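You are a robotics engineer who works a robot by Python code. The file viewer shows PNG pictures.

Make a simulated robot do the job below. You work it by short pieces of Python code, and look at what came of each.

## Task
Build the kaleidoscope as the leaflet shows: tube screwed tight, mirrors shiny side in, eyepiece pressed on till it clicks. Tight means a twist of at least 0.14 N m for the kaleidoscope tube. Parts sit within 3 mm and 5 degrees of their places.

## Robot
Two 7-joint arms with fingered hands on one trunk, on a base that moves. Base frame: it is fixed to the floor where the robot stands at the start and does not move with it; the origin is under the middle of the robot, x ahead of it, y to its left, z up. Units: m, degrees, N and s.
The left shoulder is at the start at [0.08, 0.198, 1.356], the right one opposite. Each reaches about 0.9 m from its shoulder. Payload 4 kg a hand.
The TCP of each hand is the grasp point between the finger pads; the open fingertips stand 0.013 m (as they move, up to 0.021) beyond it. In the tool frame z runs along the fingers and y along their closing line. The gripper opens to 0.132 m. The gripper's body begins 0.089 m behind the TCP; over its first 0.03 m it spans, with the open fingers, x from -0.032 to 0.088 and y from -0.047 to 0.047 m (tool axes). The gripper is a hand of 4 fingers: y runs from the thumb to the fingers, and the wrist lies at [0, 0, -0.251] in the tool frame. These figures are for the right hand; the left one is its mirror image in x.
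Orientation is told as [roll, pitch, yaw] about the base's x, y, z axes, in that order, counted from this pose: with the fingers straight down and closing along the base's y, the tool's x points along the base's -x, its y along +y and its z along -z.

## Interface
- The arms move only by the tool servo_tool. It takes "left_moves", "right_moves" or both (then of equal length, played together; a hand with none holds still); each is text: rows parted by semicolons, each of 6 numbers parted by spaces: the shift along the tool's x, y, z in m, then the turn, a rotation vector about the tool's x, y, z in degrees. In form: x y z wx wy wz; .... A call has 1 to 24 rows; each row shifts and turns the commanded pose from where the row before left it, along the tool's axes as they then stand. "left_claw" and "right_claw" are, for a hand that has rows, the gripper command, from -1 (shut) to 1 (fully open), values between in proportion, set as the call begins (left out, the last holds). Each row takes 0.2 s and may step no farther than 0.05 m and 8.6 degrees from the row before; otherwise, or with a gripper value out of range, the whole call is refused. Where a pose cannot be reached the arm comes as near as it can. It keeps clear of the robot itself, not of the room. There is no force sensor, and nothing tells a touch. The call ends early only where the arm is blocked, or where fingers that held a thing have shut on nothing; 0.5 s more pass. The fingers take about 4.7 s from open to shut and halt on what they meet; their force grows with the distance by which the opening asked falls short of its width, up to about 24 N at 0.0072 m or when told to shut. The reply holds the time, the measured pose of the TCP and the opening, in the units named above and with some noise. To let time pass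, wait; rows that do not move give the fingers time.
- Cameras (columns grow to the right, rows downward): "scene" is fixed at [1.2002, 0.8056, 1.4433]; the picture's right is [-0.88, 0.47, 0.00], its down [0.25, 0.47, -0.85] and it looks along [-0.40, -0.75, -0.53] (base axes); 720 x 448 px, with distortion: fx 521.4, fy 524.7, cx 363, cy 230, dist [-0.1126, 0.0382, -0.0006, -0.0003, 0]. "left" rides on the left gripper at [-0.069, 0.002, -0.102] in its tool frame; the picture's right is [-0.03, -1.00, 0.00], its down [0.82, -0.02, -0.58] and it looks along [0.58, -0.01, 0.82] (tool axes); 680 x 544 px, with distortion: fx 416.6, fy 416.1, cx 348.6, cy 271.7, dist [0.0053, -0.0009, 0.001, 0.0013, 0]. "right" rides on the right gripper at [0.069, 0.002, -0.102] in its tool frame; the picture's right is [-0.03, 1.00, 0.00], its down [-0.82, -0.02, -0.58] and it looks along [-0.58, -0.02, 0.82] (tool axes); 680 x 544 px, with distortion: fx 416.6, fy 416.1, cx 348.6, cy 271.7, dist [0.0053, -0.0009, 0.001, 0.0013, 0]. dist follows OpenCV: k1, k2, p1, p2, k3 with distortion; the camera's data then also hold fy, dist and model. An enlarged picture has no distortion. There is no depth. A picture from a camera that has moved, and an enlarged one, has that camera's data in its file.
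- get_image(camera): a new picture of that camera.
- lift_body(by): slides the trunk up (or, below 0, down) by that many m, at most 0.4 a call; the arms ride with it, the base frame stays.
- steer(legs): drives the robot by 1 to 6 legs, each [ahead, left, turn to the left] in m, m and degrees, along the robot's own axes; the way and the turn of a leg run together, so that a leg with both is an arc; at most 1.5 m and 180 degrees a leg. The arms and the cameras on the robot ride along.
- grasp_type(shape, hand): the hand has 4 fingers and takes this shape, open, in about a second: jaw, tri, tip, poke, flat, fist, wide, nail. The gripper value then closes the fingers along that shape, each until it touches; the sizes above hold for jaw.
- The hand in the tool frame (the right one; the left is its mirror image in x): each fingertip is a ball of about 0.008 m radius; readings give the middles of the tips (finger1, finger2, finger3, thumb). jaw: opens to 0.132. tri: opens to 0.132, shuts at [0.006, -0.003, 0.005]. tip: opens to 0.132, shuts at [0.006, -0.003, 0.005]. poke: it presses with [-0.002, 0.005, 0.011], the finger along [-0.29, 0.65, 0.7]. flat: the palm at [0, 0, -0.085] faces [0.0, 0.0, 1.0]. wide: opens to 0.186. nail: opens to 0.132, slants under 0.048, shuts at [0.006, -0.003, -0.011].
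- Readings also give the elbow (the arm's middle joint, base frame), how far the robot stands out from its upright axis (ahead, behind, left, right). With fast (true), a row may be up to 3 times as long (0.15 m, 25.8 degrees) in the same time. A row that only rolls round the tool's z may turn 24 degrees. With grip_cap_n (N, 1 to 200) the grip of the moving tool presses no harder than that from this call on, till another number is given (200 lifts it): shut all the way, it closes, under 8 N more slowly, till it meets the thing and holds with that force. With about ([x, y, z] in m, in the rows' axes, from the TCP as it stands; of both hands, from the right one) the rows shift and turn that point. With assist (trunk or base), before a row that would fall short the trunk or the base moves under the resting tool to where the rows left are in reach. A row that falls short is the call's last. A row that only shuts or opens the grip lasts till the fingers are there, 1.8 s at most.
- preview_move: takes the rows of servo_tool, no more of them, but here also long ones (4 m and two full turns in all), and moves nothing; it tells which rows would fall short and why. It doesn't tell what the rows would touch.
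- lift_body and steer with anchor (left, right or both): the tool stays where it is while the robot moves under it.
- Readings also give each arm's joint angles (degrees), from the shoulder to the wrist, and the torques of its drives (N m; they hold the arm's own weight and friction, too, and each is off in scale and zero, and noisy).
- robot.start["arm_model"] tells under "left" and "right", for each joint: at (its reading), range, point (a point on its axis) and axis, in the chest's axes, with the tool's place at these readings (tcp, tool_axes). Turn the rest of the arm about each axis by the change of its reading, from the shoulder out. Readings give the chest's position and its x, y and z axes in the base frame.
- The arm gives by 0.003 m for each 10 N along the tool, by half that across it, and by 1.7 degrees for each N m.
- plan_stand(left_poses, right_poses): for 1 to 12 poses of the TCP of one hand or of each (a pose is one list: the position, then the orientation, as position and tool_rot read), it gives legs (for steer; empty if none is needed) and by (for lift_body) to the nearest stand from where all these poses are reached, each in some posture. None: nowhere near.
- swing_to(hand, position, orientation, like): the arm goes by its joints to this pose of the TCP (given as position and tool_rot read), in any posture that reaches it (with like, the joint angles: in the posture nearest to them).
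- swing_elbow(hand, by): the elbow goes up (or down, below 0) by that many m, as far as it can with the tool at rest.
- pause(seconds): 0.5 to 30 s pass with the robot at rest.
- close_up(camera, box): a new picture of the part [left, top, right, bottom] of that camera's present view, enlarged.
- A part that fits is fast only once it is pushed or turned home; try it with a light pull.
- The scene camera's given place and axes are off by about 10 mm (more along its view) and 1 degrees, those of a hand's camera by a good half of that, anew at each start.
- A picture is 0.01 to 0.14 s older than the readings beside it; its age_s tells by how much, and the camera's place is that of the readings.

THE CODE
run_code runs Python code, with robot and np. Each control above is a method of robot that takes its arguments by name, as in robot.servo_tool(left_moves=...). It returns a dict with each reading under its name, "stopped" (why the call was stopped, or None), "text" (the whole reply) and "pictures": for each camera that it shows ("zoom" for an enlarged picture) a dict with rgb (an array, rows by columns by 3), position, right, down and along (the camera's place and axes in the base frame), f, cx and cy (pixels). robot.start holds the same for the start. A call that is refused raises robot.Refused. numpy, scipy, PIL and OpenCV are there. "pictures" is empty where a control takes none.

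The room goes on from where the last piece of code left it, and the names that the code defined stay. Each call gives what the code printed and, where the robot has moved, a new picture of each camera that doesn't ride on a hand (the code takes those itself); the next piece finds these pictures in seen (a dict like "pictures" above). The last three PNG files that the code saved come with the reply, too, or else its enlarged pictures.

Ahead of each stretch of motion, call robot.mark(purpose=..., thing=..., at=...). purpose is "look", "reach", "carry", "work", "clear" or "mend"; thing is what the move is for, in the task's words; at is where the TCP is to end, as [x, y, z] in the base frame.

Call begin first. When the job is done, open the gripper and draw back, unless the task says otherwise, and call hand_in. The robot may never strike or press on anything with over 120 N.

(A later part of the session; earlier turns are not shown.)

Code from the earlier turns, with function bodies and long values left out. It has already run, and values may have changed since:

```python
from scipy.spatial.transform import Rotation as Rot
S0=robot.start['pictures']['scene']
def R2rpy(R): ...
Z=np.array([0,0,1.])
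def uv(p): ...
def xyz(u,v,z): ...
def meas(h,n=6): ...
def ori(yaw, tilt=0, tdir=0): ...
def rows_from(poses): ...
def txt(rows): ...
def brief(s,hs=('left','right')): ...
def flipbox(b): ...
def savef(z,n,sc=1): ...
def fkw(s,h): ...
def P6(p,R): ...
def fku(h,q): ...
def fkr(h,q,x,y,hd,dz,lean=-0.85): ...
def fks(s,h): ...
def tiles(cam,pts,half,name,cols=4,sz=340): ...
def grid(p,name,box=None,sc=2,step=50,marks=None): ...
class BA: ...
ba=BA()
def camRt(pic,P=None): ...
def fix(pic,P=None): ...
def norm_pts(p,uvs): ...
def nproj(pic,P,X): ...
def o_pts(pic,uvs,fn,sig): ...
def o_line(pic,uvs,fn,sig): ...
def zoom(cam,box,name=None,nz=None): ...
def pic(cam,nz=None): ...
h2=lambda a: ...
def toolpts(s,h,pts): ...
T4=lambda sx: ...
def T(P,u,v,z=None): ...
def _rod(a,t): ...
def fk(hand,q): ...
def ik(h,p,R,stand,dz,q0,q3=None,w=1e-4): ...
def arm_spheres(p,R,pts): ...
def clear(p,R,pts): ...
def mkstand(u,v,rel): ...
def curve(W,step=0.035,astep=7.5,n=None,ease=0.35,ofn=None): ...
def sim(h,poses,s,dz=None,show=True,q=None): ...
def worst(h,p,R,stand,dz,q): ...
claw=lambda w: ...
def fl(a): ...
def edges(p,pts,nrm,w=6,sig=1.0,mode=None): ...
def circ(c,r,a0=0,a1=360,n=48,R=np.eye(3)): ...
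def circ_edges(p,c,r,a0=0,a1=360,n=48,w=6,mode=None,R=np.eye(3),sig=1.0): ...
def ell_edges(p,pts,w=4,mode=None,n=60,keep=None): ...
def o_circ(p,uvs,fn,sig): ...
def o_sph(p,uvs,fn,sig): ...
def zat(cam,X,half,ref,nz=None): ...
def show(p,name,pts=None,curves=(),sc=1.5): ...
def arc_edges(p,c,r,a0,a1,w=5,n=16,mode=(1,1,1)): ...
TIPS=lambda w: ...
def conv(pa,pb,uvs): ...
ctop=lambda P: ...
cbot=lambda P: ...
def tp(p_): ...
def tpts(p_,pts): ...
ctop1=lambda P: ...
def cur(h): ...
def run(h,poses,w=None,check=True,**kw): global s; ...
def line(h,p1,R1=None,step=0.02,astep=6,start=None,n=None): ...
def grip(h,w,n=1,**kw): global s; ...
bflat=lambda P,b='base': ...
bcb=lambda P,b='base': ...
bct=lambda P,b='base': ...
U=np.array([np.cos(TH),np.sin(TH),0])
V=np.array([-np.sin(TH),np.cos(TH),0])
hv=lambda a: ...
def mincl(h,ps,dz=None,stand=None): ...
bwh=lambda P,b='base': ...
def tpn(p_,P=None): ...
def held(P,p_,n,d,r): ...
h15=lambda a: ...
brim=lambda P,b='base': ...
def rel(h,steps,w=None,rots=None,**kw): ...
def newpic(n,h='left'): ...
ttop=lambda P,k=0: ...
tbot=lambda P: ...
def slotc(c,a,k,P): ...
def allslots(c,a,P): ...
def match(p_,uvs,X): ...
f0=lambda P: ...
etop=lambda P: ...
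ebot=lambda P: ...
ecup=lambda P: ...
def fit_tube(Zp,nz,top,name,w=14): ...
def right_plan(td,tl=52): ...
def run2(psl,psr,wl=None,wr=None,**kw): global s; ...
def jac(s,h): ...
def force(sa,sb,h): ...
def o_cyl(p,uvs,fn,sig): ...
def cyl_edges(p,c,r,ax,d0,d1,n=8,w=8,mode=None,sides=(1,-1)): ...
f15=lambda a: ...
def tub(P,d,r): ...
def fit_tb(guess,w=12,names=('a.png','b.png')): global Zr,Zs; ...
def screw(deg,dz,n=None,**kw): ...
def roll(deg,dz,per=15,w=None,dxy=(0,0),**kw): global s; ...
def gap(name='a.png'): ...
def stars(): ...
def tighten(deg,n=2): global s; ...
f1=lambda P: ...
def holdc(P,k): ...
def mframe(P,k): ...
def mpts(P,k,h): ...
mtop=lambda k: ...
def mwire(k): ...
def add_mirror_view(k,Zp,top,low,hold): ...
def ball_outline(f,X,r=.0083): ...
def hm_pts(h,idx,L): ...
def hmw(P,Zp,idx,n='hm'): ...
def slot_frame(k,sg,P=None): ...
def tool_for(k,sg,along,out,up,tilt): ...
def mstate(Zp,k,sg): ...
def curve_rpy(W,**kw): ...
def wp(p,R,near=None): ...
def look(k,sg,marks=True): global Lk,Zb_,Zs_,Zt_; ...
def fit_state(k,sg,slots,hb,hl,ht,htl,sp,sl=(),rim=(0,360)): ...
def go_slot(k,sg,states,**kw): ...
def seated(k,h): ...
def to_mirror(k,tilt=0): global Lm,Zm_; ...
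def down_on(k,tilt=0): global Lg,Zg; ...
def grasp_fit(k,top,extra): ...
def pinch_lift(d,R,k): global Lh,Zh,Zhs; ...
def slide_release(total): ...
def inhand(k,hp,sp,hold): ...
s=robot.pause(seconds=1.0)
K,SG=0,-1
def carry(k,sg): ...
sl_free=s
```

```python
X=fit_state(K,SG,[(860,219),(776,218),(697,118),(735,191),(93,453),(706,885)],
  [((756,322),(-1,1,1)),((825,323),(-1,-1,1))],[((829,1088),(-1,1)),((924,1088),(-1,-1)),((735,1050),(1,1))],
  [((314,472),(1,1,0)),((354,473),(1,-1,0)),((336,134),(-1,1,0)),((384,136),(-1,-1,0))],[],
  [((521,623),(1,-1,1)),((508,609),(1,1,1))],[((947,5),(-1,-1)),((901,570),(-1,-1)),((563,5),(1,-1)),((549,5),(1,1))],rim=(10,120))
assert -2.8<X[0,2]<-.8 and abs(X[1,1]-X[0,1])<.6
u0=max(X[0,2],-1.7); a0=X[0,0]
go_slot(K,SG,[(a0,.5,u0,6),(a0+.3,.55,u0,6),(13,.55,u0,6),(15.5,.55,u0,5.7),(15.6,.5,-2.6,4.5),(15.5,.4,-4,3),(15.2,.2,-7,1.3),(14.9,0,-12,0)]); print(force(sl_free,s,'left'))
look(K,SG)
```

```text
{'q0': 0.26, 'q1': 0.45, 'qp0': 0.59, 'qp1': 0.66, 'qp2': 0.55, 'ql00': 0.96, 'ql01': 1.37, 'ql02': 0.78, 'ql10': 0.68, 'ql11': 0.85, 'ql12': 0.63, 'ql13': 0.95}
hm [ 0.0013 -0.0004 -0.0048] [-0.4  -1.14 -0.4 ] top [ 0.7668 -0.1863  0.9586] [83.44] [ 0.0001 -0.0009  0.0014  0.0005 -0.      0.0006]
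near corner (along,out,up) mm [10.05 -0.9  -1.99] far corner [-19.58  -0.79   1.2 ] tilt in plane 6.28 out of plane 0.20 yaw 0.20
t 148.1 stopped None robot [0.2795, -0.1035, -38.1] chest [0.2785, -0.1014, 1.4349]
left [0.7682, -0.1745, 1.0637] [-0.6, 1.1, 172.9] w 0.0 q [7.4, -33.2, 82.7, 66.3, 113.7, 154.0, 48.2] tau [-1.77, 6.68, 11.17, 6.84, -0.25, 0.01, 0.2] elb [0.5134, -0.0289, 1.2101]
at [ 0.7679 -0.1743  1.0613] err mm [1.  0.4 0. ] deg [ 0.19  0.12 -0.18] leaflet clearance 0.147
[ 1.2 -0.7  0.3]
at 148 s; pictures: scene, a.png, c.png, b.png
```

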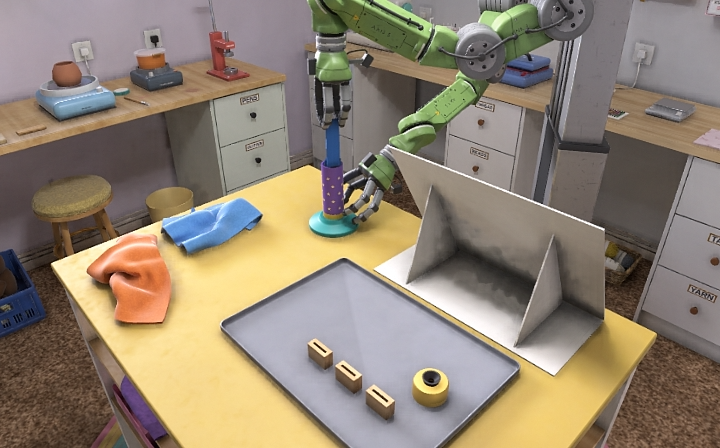

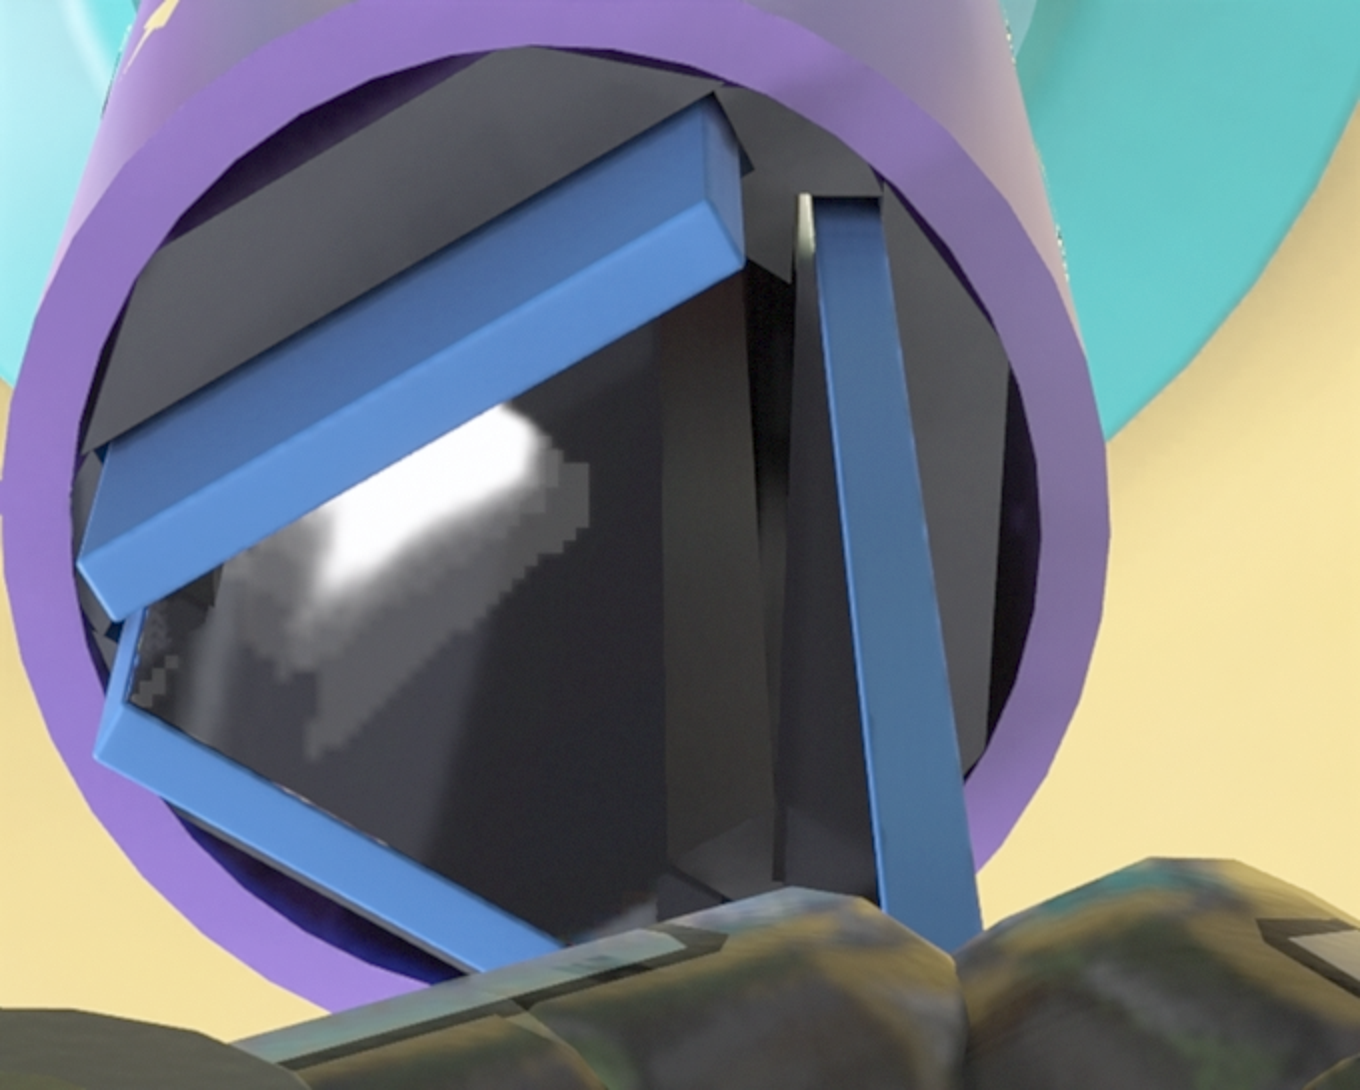

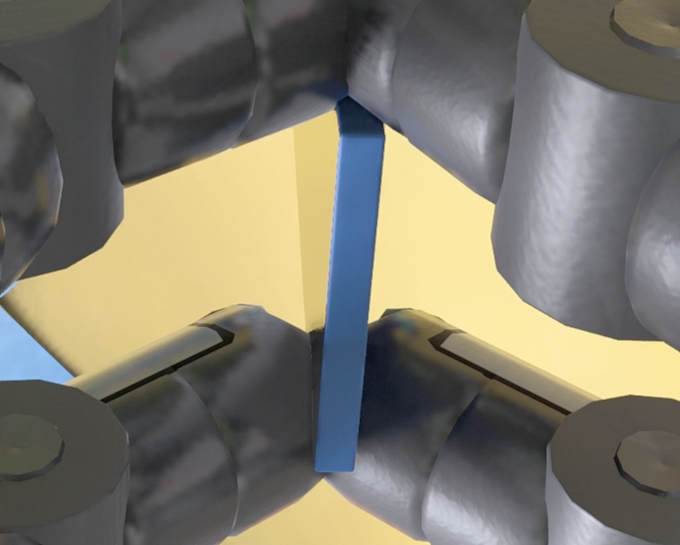

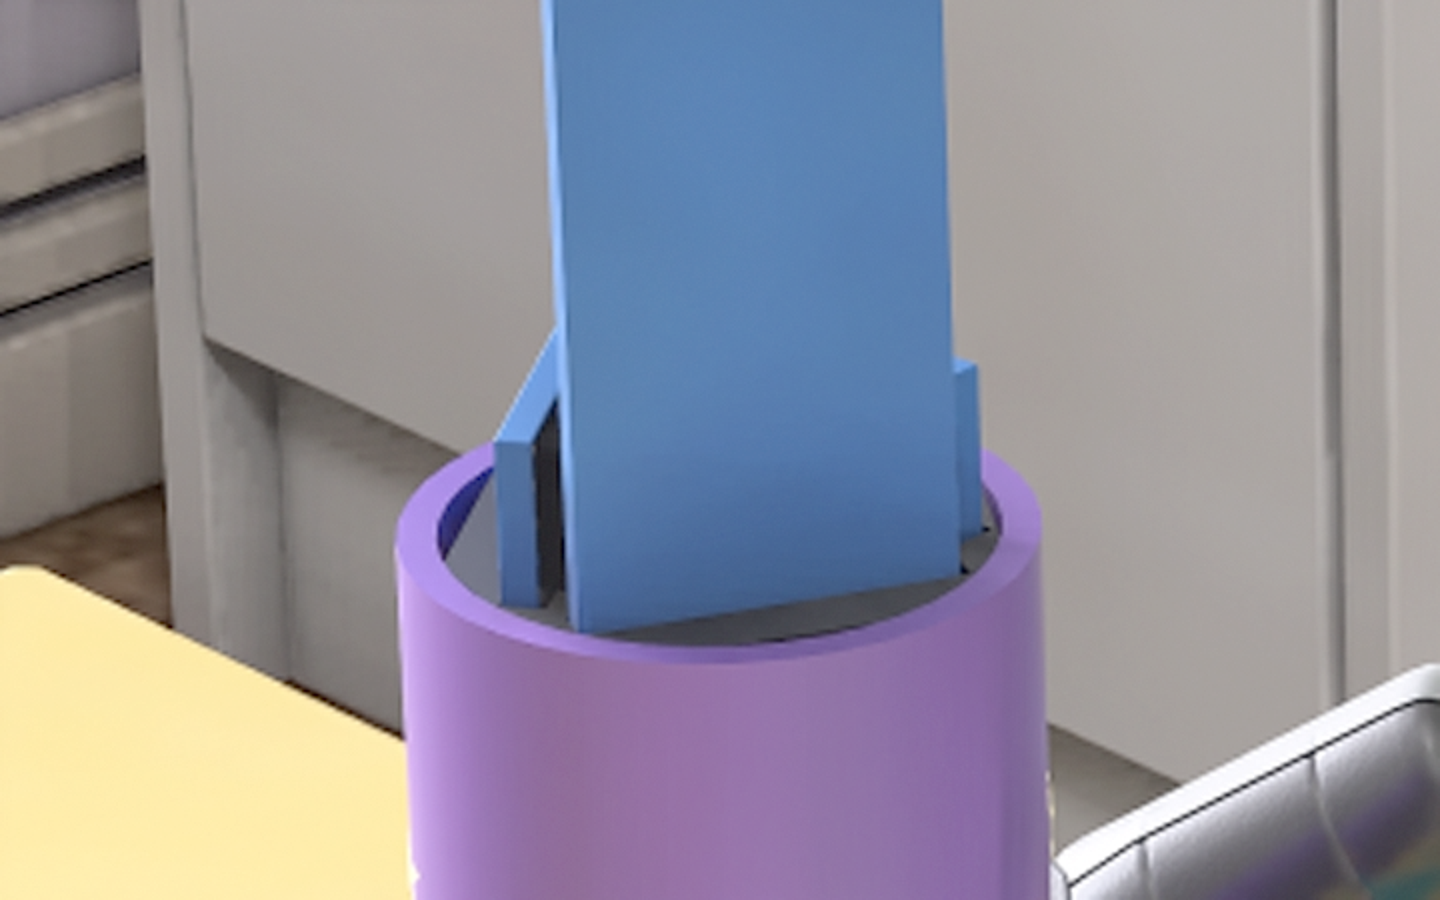

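```python
slide_release(.0745)
```

```text
t 150.4 stopped None robot [0.2795, -0.1035, -38.1] chest [0.2783, -0.1015, 1.435]
left [0.7676, -0.1749, 0.9885] [-0.6, 1.2, 172.9] w 0.0 q [7.4, -29.6, 66.9, 70.9, 127.2, 137.0, 61.7] tau [-1.23, 6.66, 10.36, 7.15, -0.25, -0.06, 0.17] elb [0.5057, -0.0197, 1.1742]
at [ 0.7682 -0.1735  0.9872] err mm [-0.2  0.1  0.3] deg [ 0.06 -0.18  0.1 ] leaflet clearance 0.127
[ 1.  -0.2 -0.1]
t 151.4 stopped None robot [0.2795, -0.1035, -38.1] chest [0.2783, -0.1015, 1.435]
left [0.7675, -0.1747, 0.9886] [-0.6, 1.3, 172.9] w 0.0171 q [7.4, -29.6, 66.9, 70.9, 127.1, 137.0, 61.7] tau [-1.38, 7.42, 10.61, 6.71, -0.2, 0.1, 0.13] elb [0.5057, -0.0197, 1.1742]
[[-0.0187, 0.0172, 0.0043], [0.0177, 0.0167, 0.0056], [0.018, -0.0165, 0.0048], [-0.0186, -0.0165, 0.0059]]
at 151 s; pictures: scene, c.png, b.png, a.png
```

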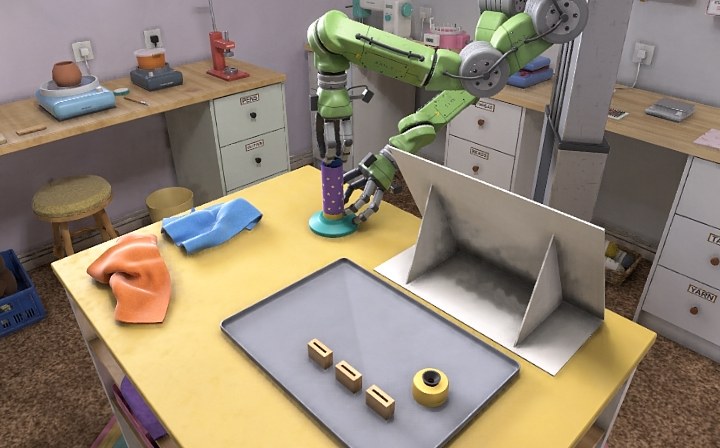

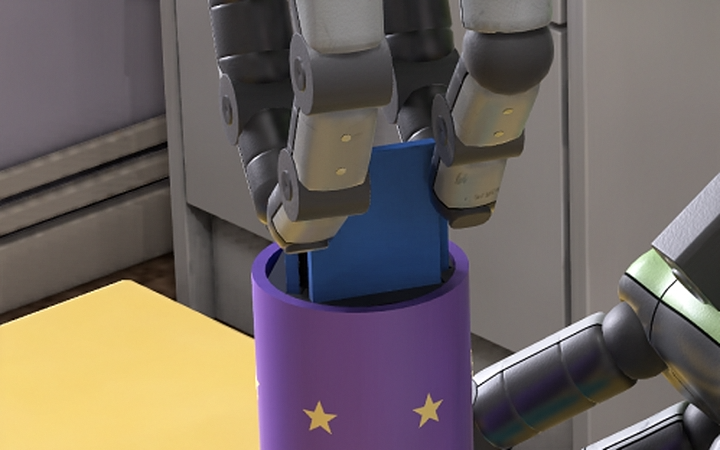

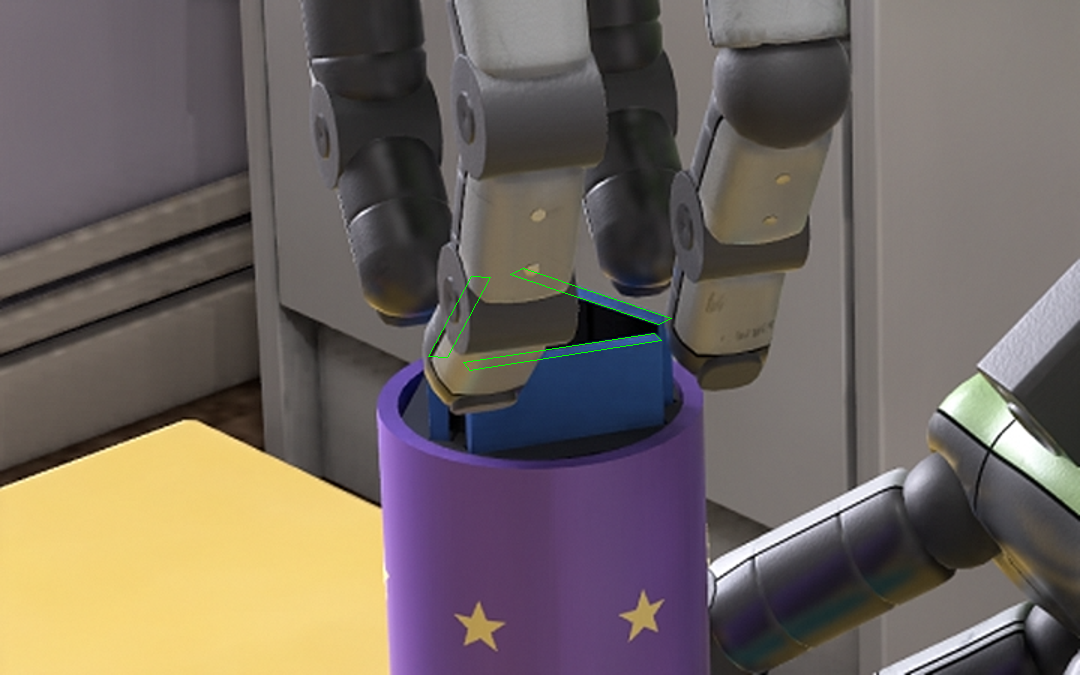

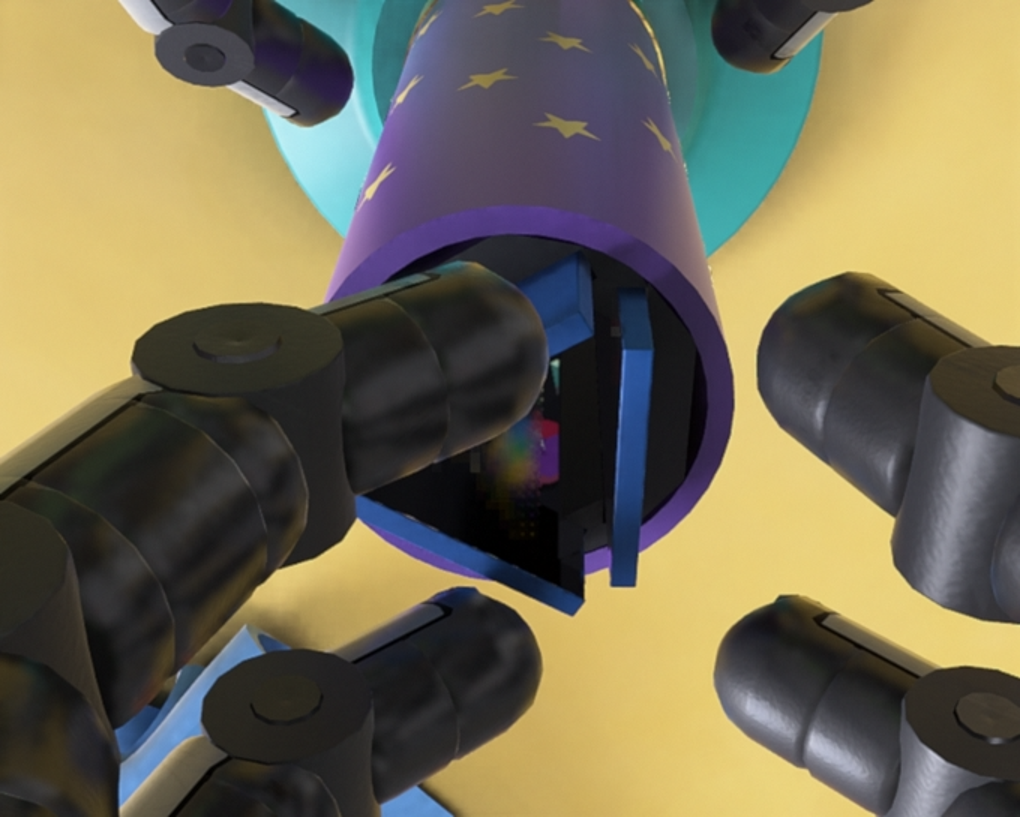

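```python
E0=np.r_[ba.P['eye0'],ba.P['trayz'][0]]
Zq=zat('scene',E0+Z*.015,60,S0)
show(Zq,'a.png',None,[circ(*f(ba.P),0,360,60) for f in (etop,ebot,ecup)])
print(ba.P['eye0'],ba.P['eyed'],ba.P['trayz'],uv(E0),U,V)
print({k:np.round(v,4) for k,v in ba.P.items() if not k.startswith('n')})
```

```text
[0.85146292 0.35347346] [0.02597102 0.02804861 0.02807769 0.01447097 0.03604294] [0.80350249] [0.9164 0.101  0.8035] [0.96001611 0.27994475 0.        ] [-0.27994475  0.96001611  0.        ]
{'scene': array([-0.0037, -0.0041,  0.0047,  0.005 , -0.0042, -0.0006]), 'left': array([-0.0068, -0.0031,  0.0041, -0.0083, -0.0068, -0.0057]), 'right': array([-0.0021, -0.0031,  0.0014,  0.0037, -0.0015,  0.0011]), 'collar0': array([ 0.7655, -0.1863,  0.8352]), 'tab': array([ 0.7984,  0.2856,  0.508 ,  1.2451, -0.7124,  0.3061]), 'leaf': array([ 0.5544,  0.7007,  0.7415, -0.2009,  0.2205,  1.0648]), 'dot': array([0.5923, 0.052 , 0.8606]), 'rb': array([0.0083]), 'cell0': array([1.0362, 0.0672]), 'celld': array([0.0151, 0.0168, 0.017 ]), 'trayz': array([0.8035]), 'cell1': array([0.9642, 0.0889]), 'base': array([ 0.7653, -0.186 ]), 'based': array([0.0321, 0.0297, 0.0212, 0.0083, 0.06  , 0.0182]), 'white': array([0.016, 0.   ]), 'hc': array([ 0.0003, -0.0009, -0.0006, -0.0219,  0.0071]), 'rim': array([0.0602, 0.0084]), 'tube0': array([0.8188, 0.2384]), 'tubed': array([0.0245, 0.0214, 0.1301, 0.0252, 0.012 ]), 'slot': array([0.0101, 0.0137, 0.0154, 0.0005]), 'ta0': array([4.5911]), 'eye0': array([0.8515, 0.3535]), 'eyed': array([0.026 , 0.028 , 0.0281, 0.0145, 0.036 ]), 'tb': array([ 7.657e-01, -1.866e-01,  8.301e-01,  5.000e-04, -4.300e-03]), 'top': array([ 0.7668, -0.1863,  0.9586]), 'ta': array([1.4563]), 'hold': array([0.0089, 0.0218, 0.0297]), 'md': array([0.0014, 0.0148, 0.1199]), 'hyaw':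 array([0.2841]), 'h1': array([0.9749, 0.209 ]), 'm1': array([ 0.0001,  0.0003,  0.0034, -0.0013,  0.0021]), 'h2': array([0.9551, 0.276 ]), 'm2': array([ 0.    ,  0.0004,  0.0042, -0.0004,  0.002 ]), 'h3': array([0.9355, 0.3432]), 'm3': array([ 0.0003,  0.0002,  0.001 , -0.0011,  0.0004]), 'ML': array([0.1199]), 'hm': array([ 0.0013, -0.0004, -0.0048, -0.0069, -0.0199, -0.007 ])}
at 151 s; pictures: a.png
```

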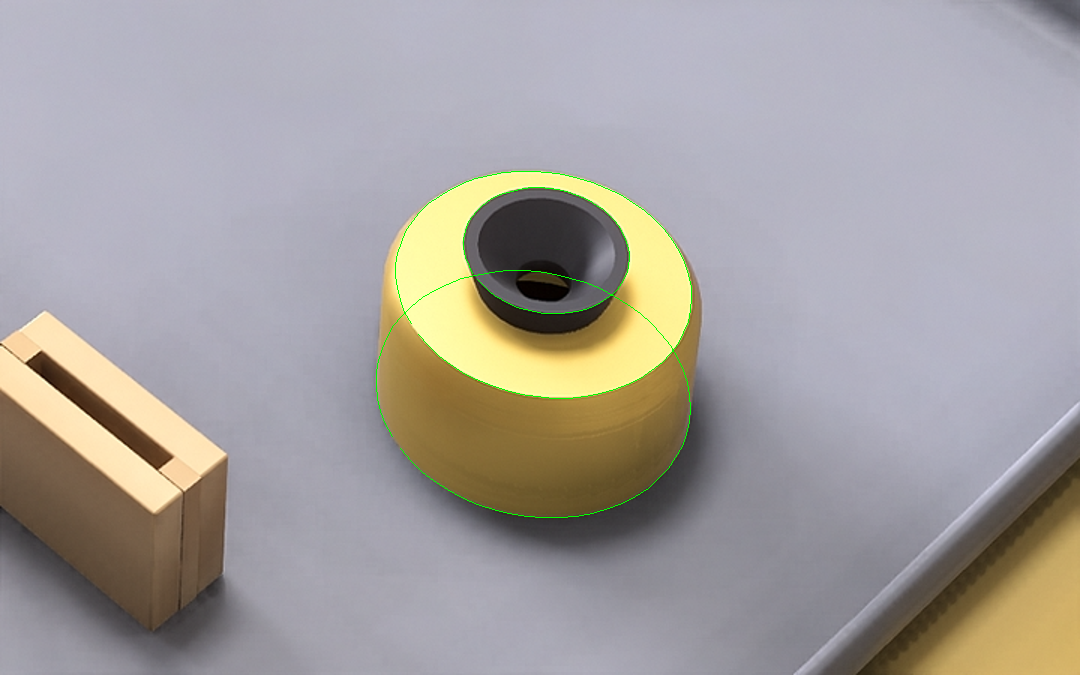

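```python
pl,Rl=cur('left'); print(pl,uv(pl))
def plan_eye(yaw=196,zend=.885):
    W=[[*pl,173,0,0],[*(pl+[.003,.003,.04]),174,0,0],[*xyz(.775,-.32,1.075),180,0,0],[*xyz(.875,-.16,1.08),187,0,0],[*xyz(.914,.04,1.0),194,0,0],[*ba.P['eye0'],zend,yaw,0,0]]
    ps=curve(W,.042); ps[0]=(pl,Rl); return ps
ps=plan_eye(); print(len(ps))
full=ps+line('left',np.r_[ba.P['eye0'],.824],start=ps[-1],step=.035)[1:]
q=sim('left',full,s)
print(robot.preview_move(left_moves=txt(rows_from(full)))['text'][:600])
```

```text
[ 0.76817191 -0.17327365  0.98719666] [ 0.689  -0.3814  0.9872]
19
[ 0.69  -0.381  1.008] [  8. -30.  71.  70. 123. 144.  56.] cl 0.129 worst 0.102 best 0.129 err 0.0000 0.0
[ 0.704 -0.373  1.044] [ 11. -32.  80.  65. 118. 150.  50.] cl 0.131 worst 0.099 best 0.131 err 0.0000 0.0
[ 0.735 -0.353  1.063] [ 16. -30.  85.  60. 116. 153.  45.] cl 0.125 worst 0.087 best 0.125 err 0.0000 0.0
[ 0.766 -0.329  1.074] [ 22. -27.  86.  56. 115. 154.  40.] cl 0.120 worst 0.074 best 0.120 err 0.0000 0.0
[ 0.794 -0.298  1.076] [ 28. -25.  86.  53. 115. 153.  36.] cl 0.114 worst 0.063 best 0.114 err 0.0000 0.0
[ 0.819 -0.265  1.078] [ 34. -22.  86.  50. 116. 152.  33.] cl 0.116 worst 0.056 best 0.116 err 0.0000 0.0
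[ 0.842 -0.231  1.079] [ 40. -19.  86.  47. 118. 150.  31.] cl 0.124 worst 0.053 best 0.124 err 0.0000 0.0
[ 0.862 -0.195  1.08 ] [ 45. -16.  85.  43. 120. 148.  28.] cl 0.134 worst 0.049 best 0.138 err 0.0000 0.0
[ 0.876 -0.156  1.08 ] [ 51. -13.  85.  40. 121. 146.  26.] cl 0.136 worst 0.046 best 0.150 err 0.0000 0.0
[ 0.886 -0.117  1.075] [ 56. -10.  82.  39. 123. 144.  24.] cl 0.133 worst 0.045 best 0.155 err 0.0000 0.0
[ 0.895 -0.078  1.064] [ 61.  -7.  78.  38. 125. 141.  22.] cl 0.128 worst 0.046 best 0.157 err 0.0000 0.0
[ 0.902 -0.04   1.05 ] [ 65.  -3.  74.  37. 128. 137.  22.] cl 0.120 worst 0.047 best 0.160 err 0.0000 0.0
[ 0.908 -0.004  1.031] [ 69.   1.  69.  35. 132. 132.  23.] cl 0.112 worst 0.049 best 0.131 err 0.0000 0.0
[0.913 0.03  1.008] [ 73.   6.  63.  32. 136. 126.  24.] cl 0.103 worst 0.048 best 0.136 err 0.0000 0.0
[0.916 0.059 0.979] [ 76.  10.  56.  30. 140. 118.  27.] cl 0.091 worst 0.044 best 0.097 err 0.0000 0.0
[0.917 0.079 0.943] [ 78.  15.  48.  28. 144. 111.  29.] cl 0.075 worst 0.037 best 0.099 err 0.0000 0.0
[0.917 0.095 0.905] [ 80.  20.  39.  26. 148. 102.  32.] cl 0.060 worst 0.028 best 0.061 err 0.0000 0.0
[0.916 0.101 0.885] [ 80.  23.  35.  24. 150.  98.  34.] cl 0.054 worst 0.024 best 0.064 err 0.0000 0.0
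[0.916 0.101 0.854] [ 80.  28.  27.  22. 153.  91.  37.] cl 0.044 worst 0.020 best 0.034 err 0.0000 0.0
[0.916 0.101 0.824] [ 80.  35.  15.  19. 156.  82.  40.] cl 0.039 worst 0.023 best 0.053 err 0.0000 0.0
every row is in reach
left fingertips at the last pose, as now bent (base frame): [[0.837, 0.331, 0.817], [0.872, 0.341, 0.817], [0.862, 0.374, 0.817], [0.828, 0.364, 0.816]]
at 151 s; pictures: scene
```

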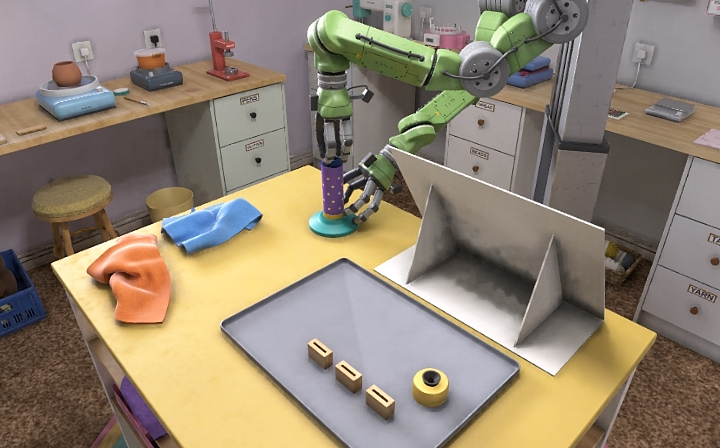

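```python
robot.mark(purpose='reach',thing='eyepiece',at=fl(np.r_[ba.P['eye0'],.825]))
run('left',ps,w=0.068)
se0=s
LE1=newpic('n70')
show(LE1,'a.png',None,[circ(*f(ba.P),0,360,60) for f in (etop,ebot,ecup)])
Zq=zat('scene',ba.P['top']+Z*.0,36,S0); show(Zq,'b.png',None,[seated(k,.013) for k in range(3)]+[circ(ba.P['top'],.0245,0,360,60)])
ZTOP=Zq
print(s['left_grip_width'],s['right_position'],s['chest position'])
```

```text
t 156.1 stopped None robot [0.2795, -0.1035, -38.1] chest [0.2801, -0.1007, 1.4388]
left [0.8515, 0.3538, 0.8838] [0.3, -0.4, -164.1] w 0.0684 q [80.5, 24.4, 27.6, 30.8, 149.2, 100.2, 32.8] tau [-1.34, 16.58, 11.15, 6.24, -0.2, 0.1, 0.14] elb [0.6294, 0.1513, 1.2059]
at [0.8489 0.3528 0.883 ] err mm [-2.5 -0.7 -2. ] deg [-0.4   0.44 -0.1 ] leaflet clearance 0.046
0.0684 [0.7384, -0.1851, 0.8412] [0.2801, -0.1007, 1.4388]
at 156 s; pictures: scene, a.png, b.png
```

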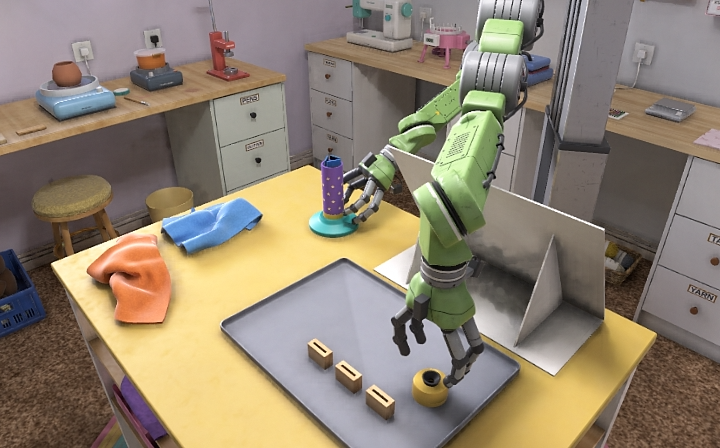

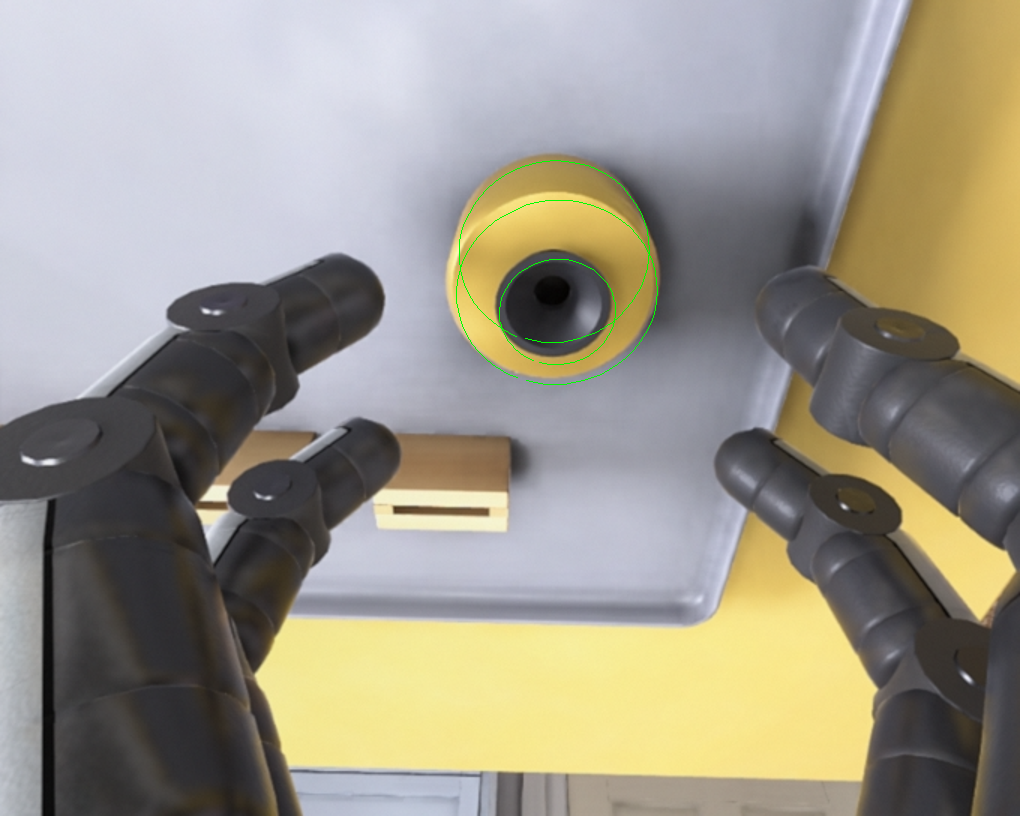

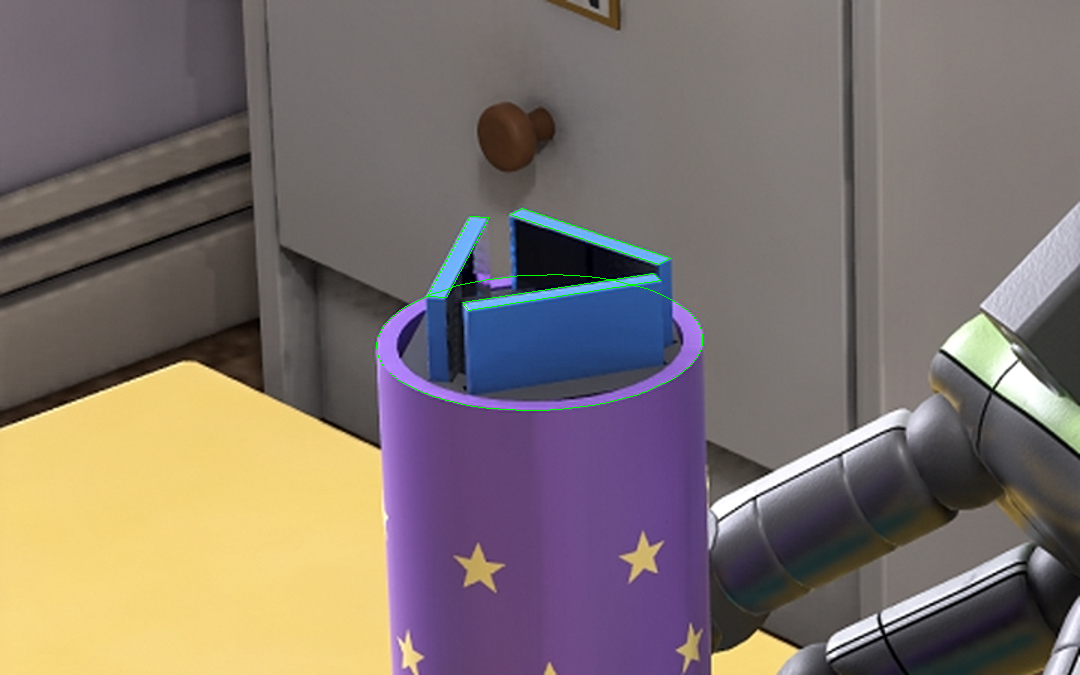

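```python
Zl=zat('left',E0+Z*.02,110,LE1)
show(Zl,'a.png',None,[circ(*f(ba.P),0,360,60) for f in (etop,ebot,ecup)])
```

```text
at 156 s; pictures: a.png
```

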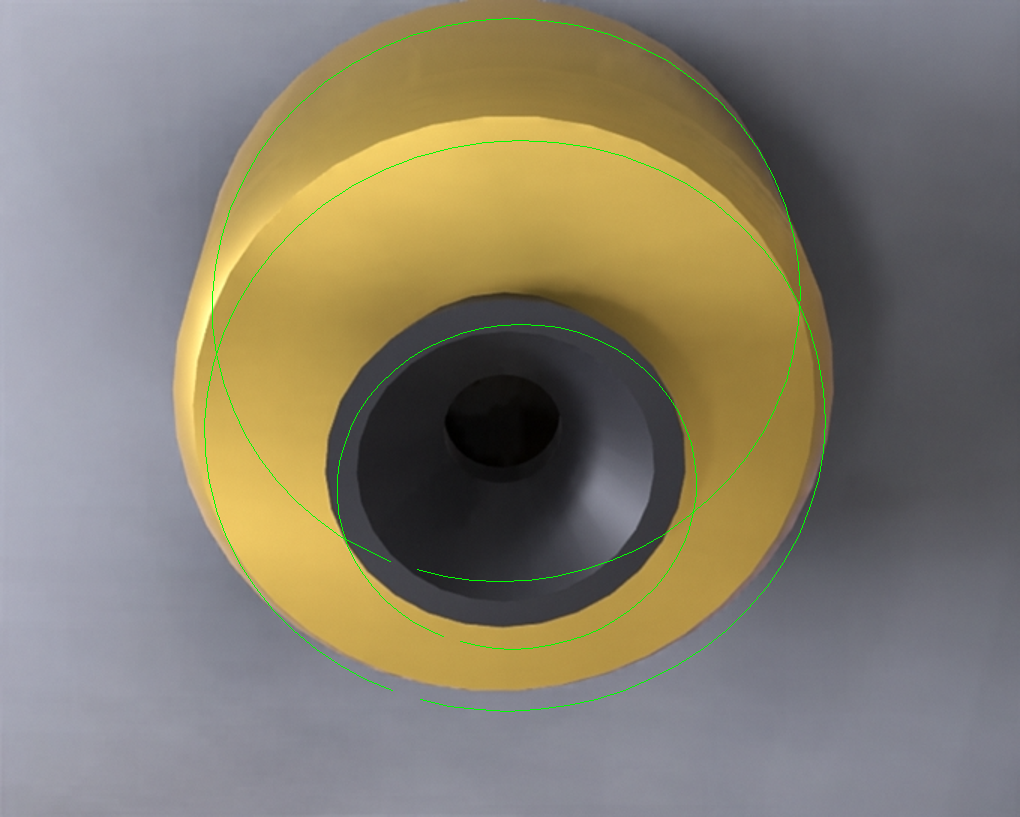

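```python
ba.par('n70',np.zeros(6),[.002]*3+[.002]*3)
top_pts=h15([[515,115],[380,145],[270,215],[196,400],[300,620],[490,690],[690,630],[812,420],[740,220]])
cup_pts=h15([[326,470],[345,540],[420,610],[505,627],[600,605],[665,540],[686,465]])
ba.obs['e1t']=o_circ(Zl,top_pts,etop,1.5); ba.obs['e1c']=o_circ(Zl,cup_pts,ecup,1.5)
ba.solve(['n70'],['e1t','e1c'])
et=circ_edges(Zl,*etop(ba.P),w=4); ec=circ_edges(Zl,*ecup(ba.P),a0=16-95,a1=16+95,n=24,w=4); eb=circ_edges(Zl,*ebot(ba.P),a0=196-65,a1=196+65,n=24,w=5)
ba.obs['e1t']=o_circ(Zl,et,etop,1.); ba.obs['e1c']=o_circ(Zl,ec,ecup,1.); ba.obs['e1b']=o_circ(Zl,eb,ebot,1.)
ba.solve(['n70'],['e1t','e1c','e1b']); print(ba.P['n70'])
show(Zl,'a.png',np.r_[et,ec,eb],[circ(*f(ba.P),0,360,60) for f in (etop,ebot,ecup)])
pc,Rc=tpn(LE1); print(pc,R2rpy(Rc),np.r_[ba.P['eye0'],.8245]-pc)
```

```text
{'e1t': 1.14, 'e1c': 0.61}
{'e1t': 0.29, 'e1c': 0.17, 'e1b': 0.28}
[ 8.60631459e-04  1.87177832e-03 -1.27777817e-04  1.87818666e-04
  3.14034014e-04 -4.33362520e-05]
[0.85004216 0.35410571 0.88411306] [   0.2532596    -0.54097888 -164.08817797] [ 0.00142076 -0.00063225 -0.05961306]
at 156 s; pictures: a.png
```

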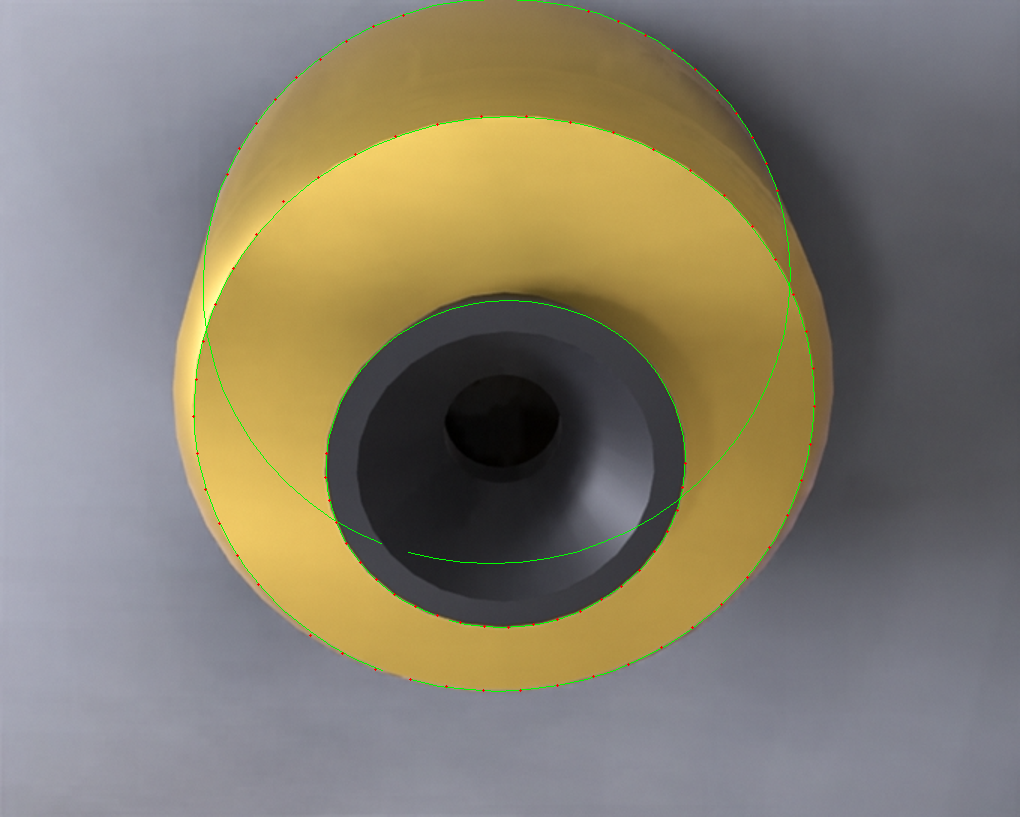

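```python
d=np.r_[ba.P['eye0'],.8245]-pc
rv=Rot.from_matrix(ori(196)@Rc.T).as_rotvec(degrees=True)
wz=np.array([.25,.4,.25,.1]); wl=np.array([.5,.5,0,0])
rel('left',[np.r_[d[:2]*a,d[2]*b] for a,b in zip(wl,wz)],w=0.06,rots=[rv*a for a in wl])
print(force(se0,s,'left')); se1=s
LE2=newpic('n71'); ba.par('n71',np.zeros(6),[.002]*3+[.002]*3)
show(LE2,'a.png',None,[circ(*f(ba.P),0,360,60) for f in (etop,ebot,ecup)])
Zq=zat('scene',E0+Z*.015,60,S0)
show(Zq,'b.png',None,[circ(*f(ba.P),0,360,60) for f in (etop,ebot,ecup)])
```

```text
t 157.3 stopped None robot [0.2795, -0.1035, -38.1] chest [0.2805, -0.1007, 1.4388]
left [0.8522, 0.352, 0.8234] [0.1, 0.3, -163.6] w 0.0592 q [80.3, 35.6, 10.8, 24.3, 156.2, 83.4, 40.3] tau [-1.45, 16.48, 10.87, 6.3, -0.17, 0.08, 0.13] elb [0.6454, 0.1649, 1.2074]
at [0.8522 0.353  0.8227] err mm [ 1.8  0.8 -0.6] deg [-0.01 -0.28  0.41] leaflet clearance 0.034
[ 0.3  0.  -0.5]
at 157 s; pictures: scene, a.png, b.png
```

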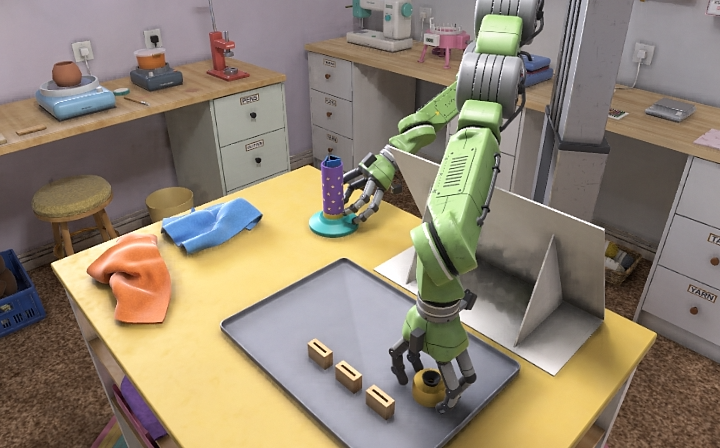

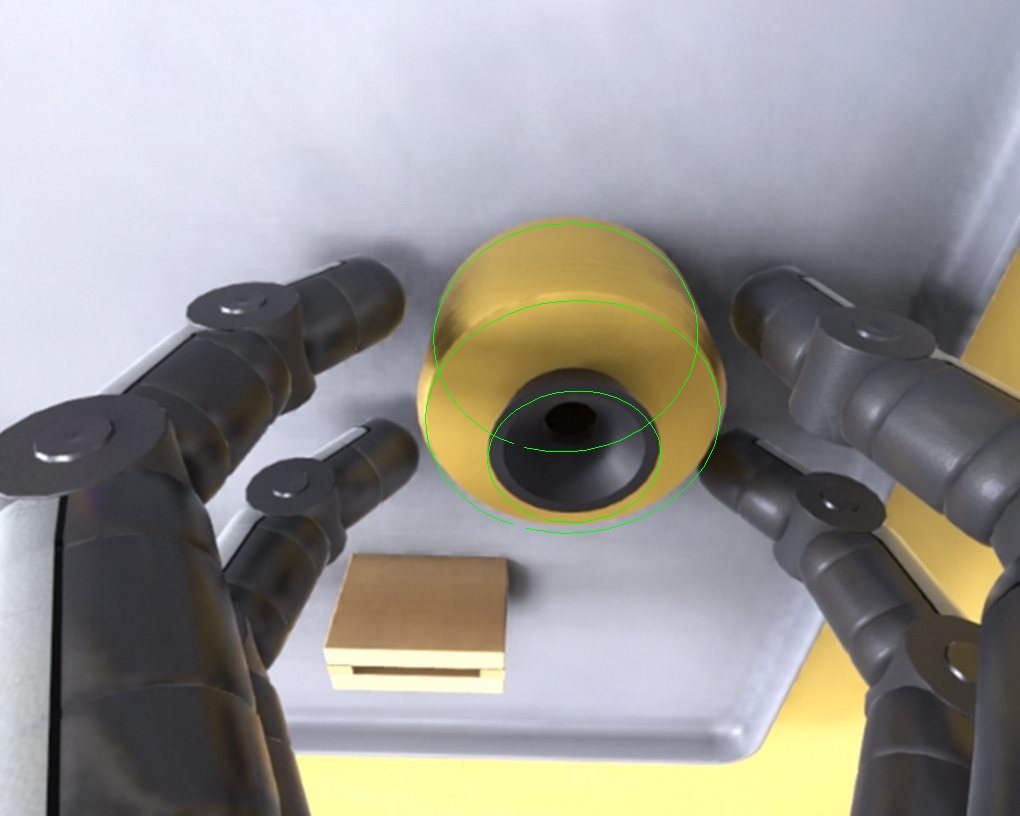

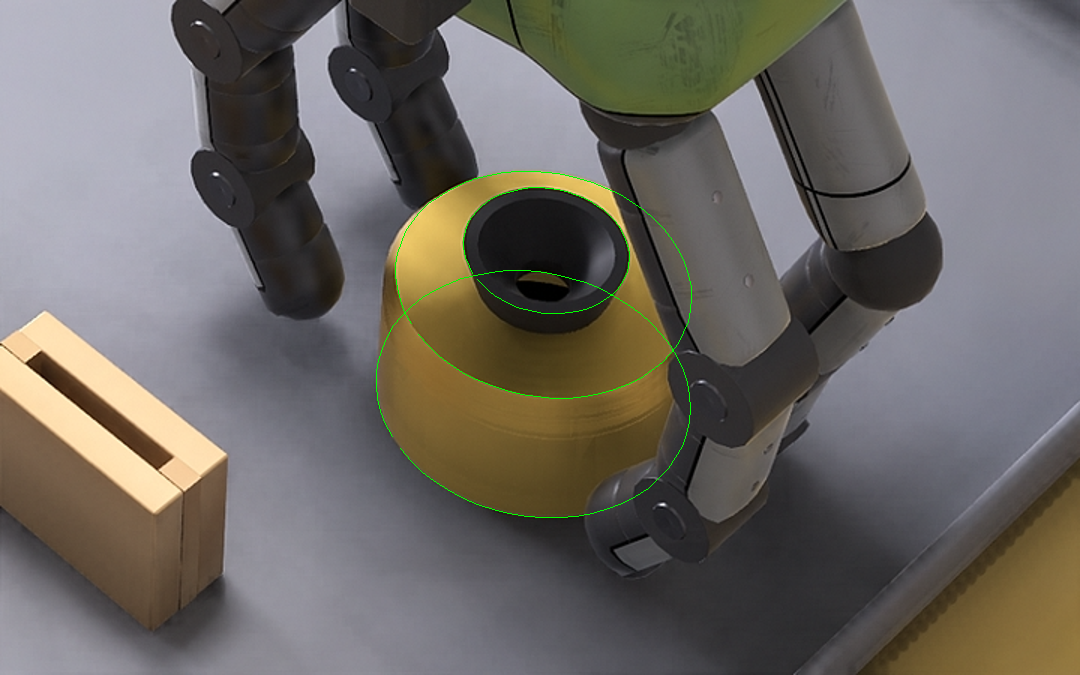

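```python
grip('left',0.0,grip_cap_n=24)
print(s['text'][:500]); print(force(se1,s,'left'))
LE3=newpic('n72'); show(LE3,'a.png')
Zq=zat('scene',E0+Z*.015,60,S0)
show(Zq,'b.png',None,[circ(*f(ba.P),0,360,60) for f in (etop,ebot,ecup)])
```

```text
t 159.2 stopped None robot [0.2795, -0.1035, -38.1] chest [0.2805, -0.1006, 1.4388]
left [0.8522, 0.3521, 0.8232] [0.1, 0.3, -163.6] w 0.0383 q [80.3, 35.4, 10.9, 24.5, 156.2, 83.4, 40.3] tau [-1.44, 17.04, 10.74, 6.23, -0.17, 0.12, 0.16] elb [0.6426, 0.1669, 1.2056]
[[-0.0181, 0.0284, 0.0057], [0.0189, 0.0259, 0.005], [0.0179, -0.0248, 0.0038], [-0.0203, -0.0263, 0.0052]]
clock: 159.2
left_position: [0.8522, 0.3521, 0.8232]
left_tool_rot: [0.1, 0.3, -163.6]
left_grip_width: 0.0383
left_shape: jaw
left_fingertips: [[-0.0181, 0.0284, 0.0057], [0.0189, 0.0259, 0.005], [0.0179, -0.0248, 0.0038], [-0.0203, -0.0263, 0.0052]]
left_joint angles: [80.3, 35.4, 10.9, 24.5, 156.2, 83.4, 40.3]
left_joint torques: [-1.44, 17.04, 10.74, 6.23, -0.17, 0.12, 0.16]
left_elbow: [0.6426, 0.1669, 1.2056]
right_position: [0.7386, -0.1851, 0.8409]
right_tool_rot: [0.6, -52.3, 0.6]
right
[-0.2 -0.1  0.4]
at 159 s; pictures: scene, a.png, b.png
```

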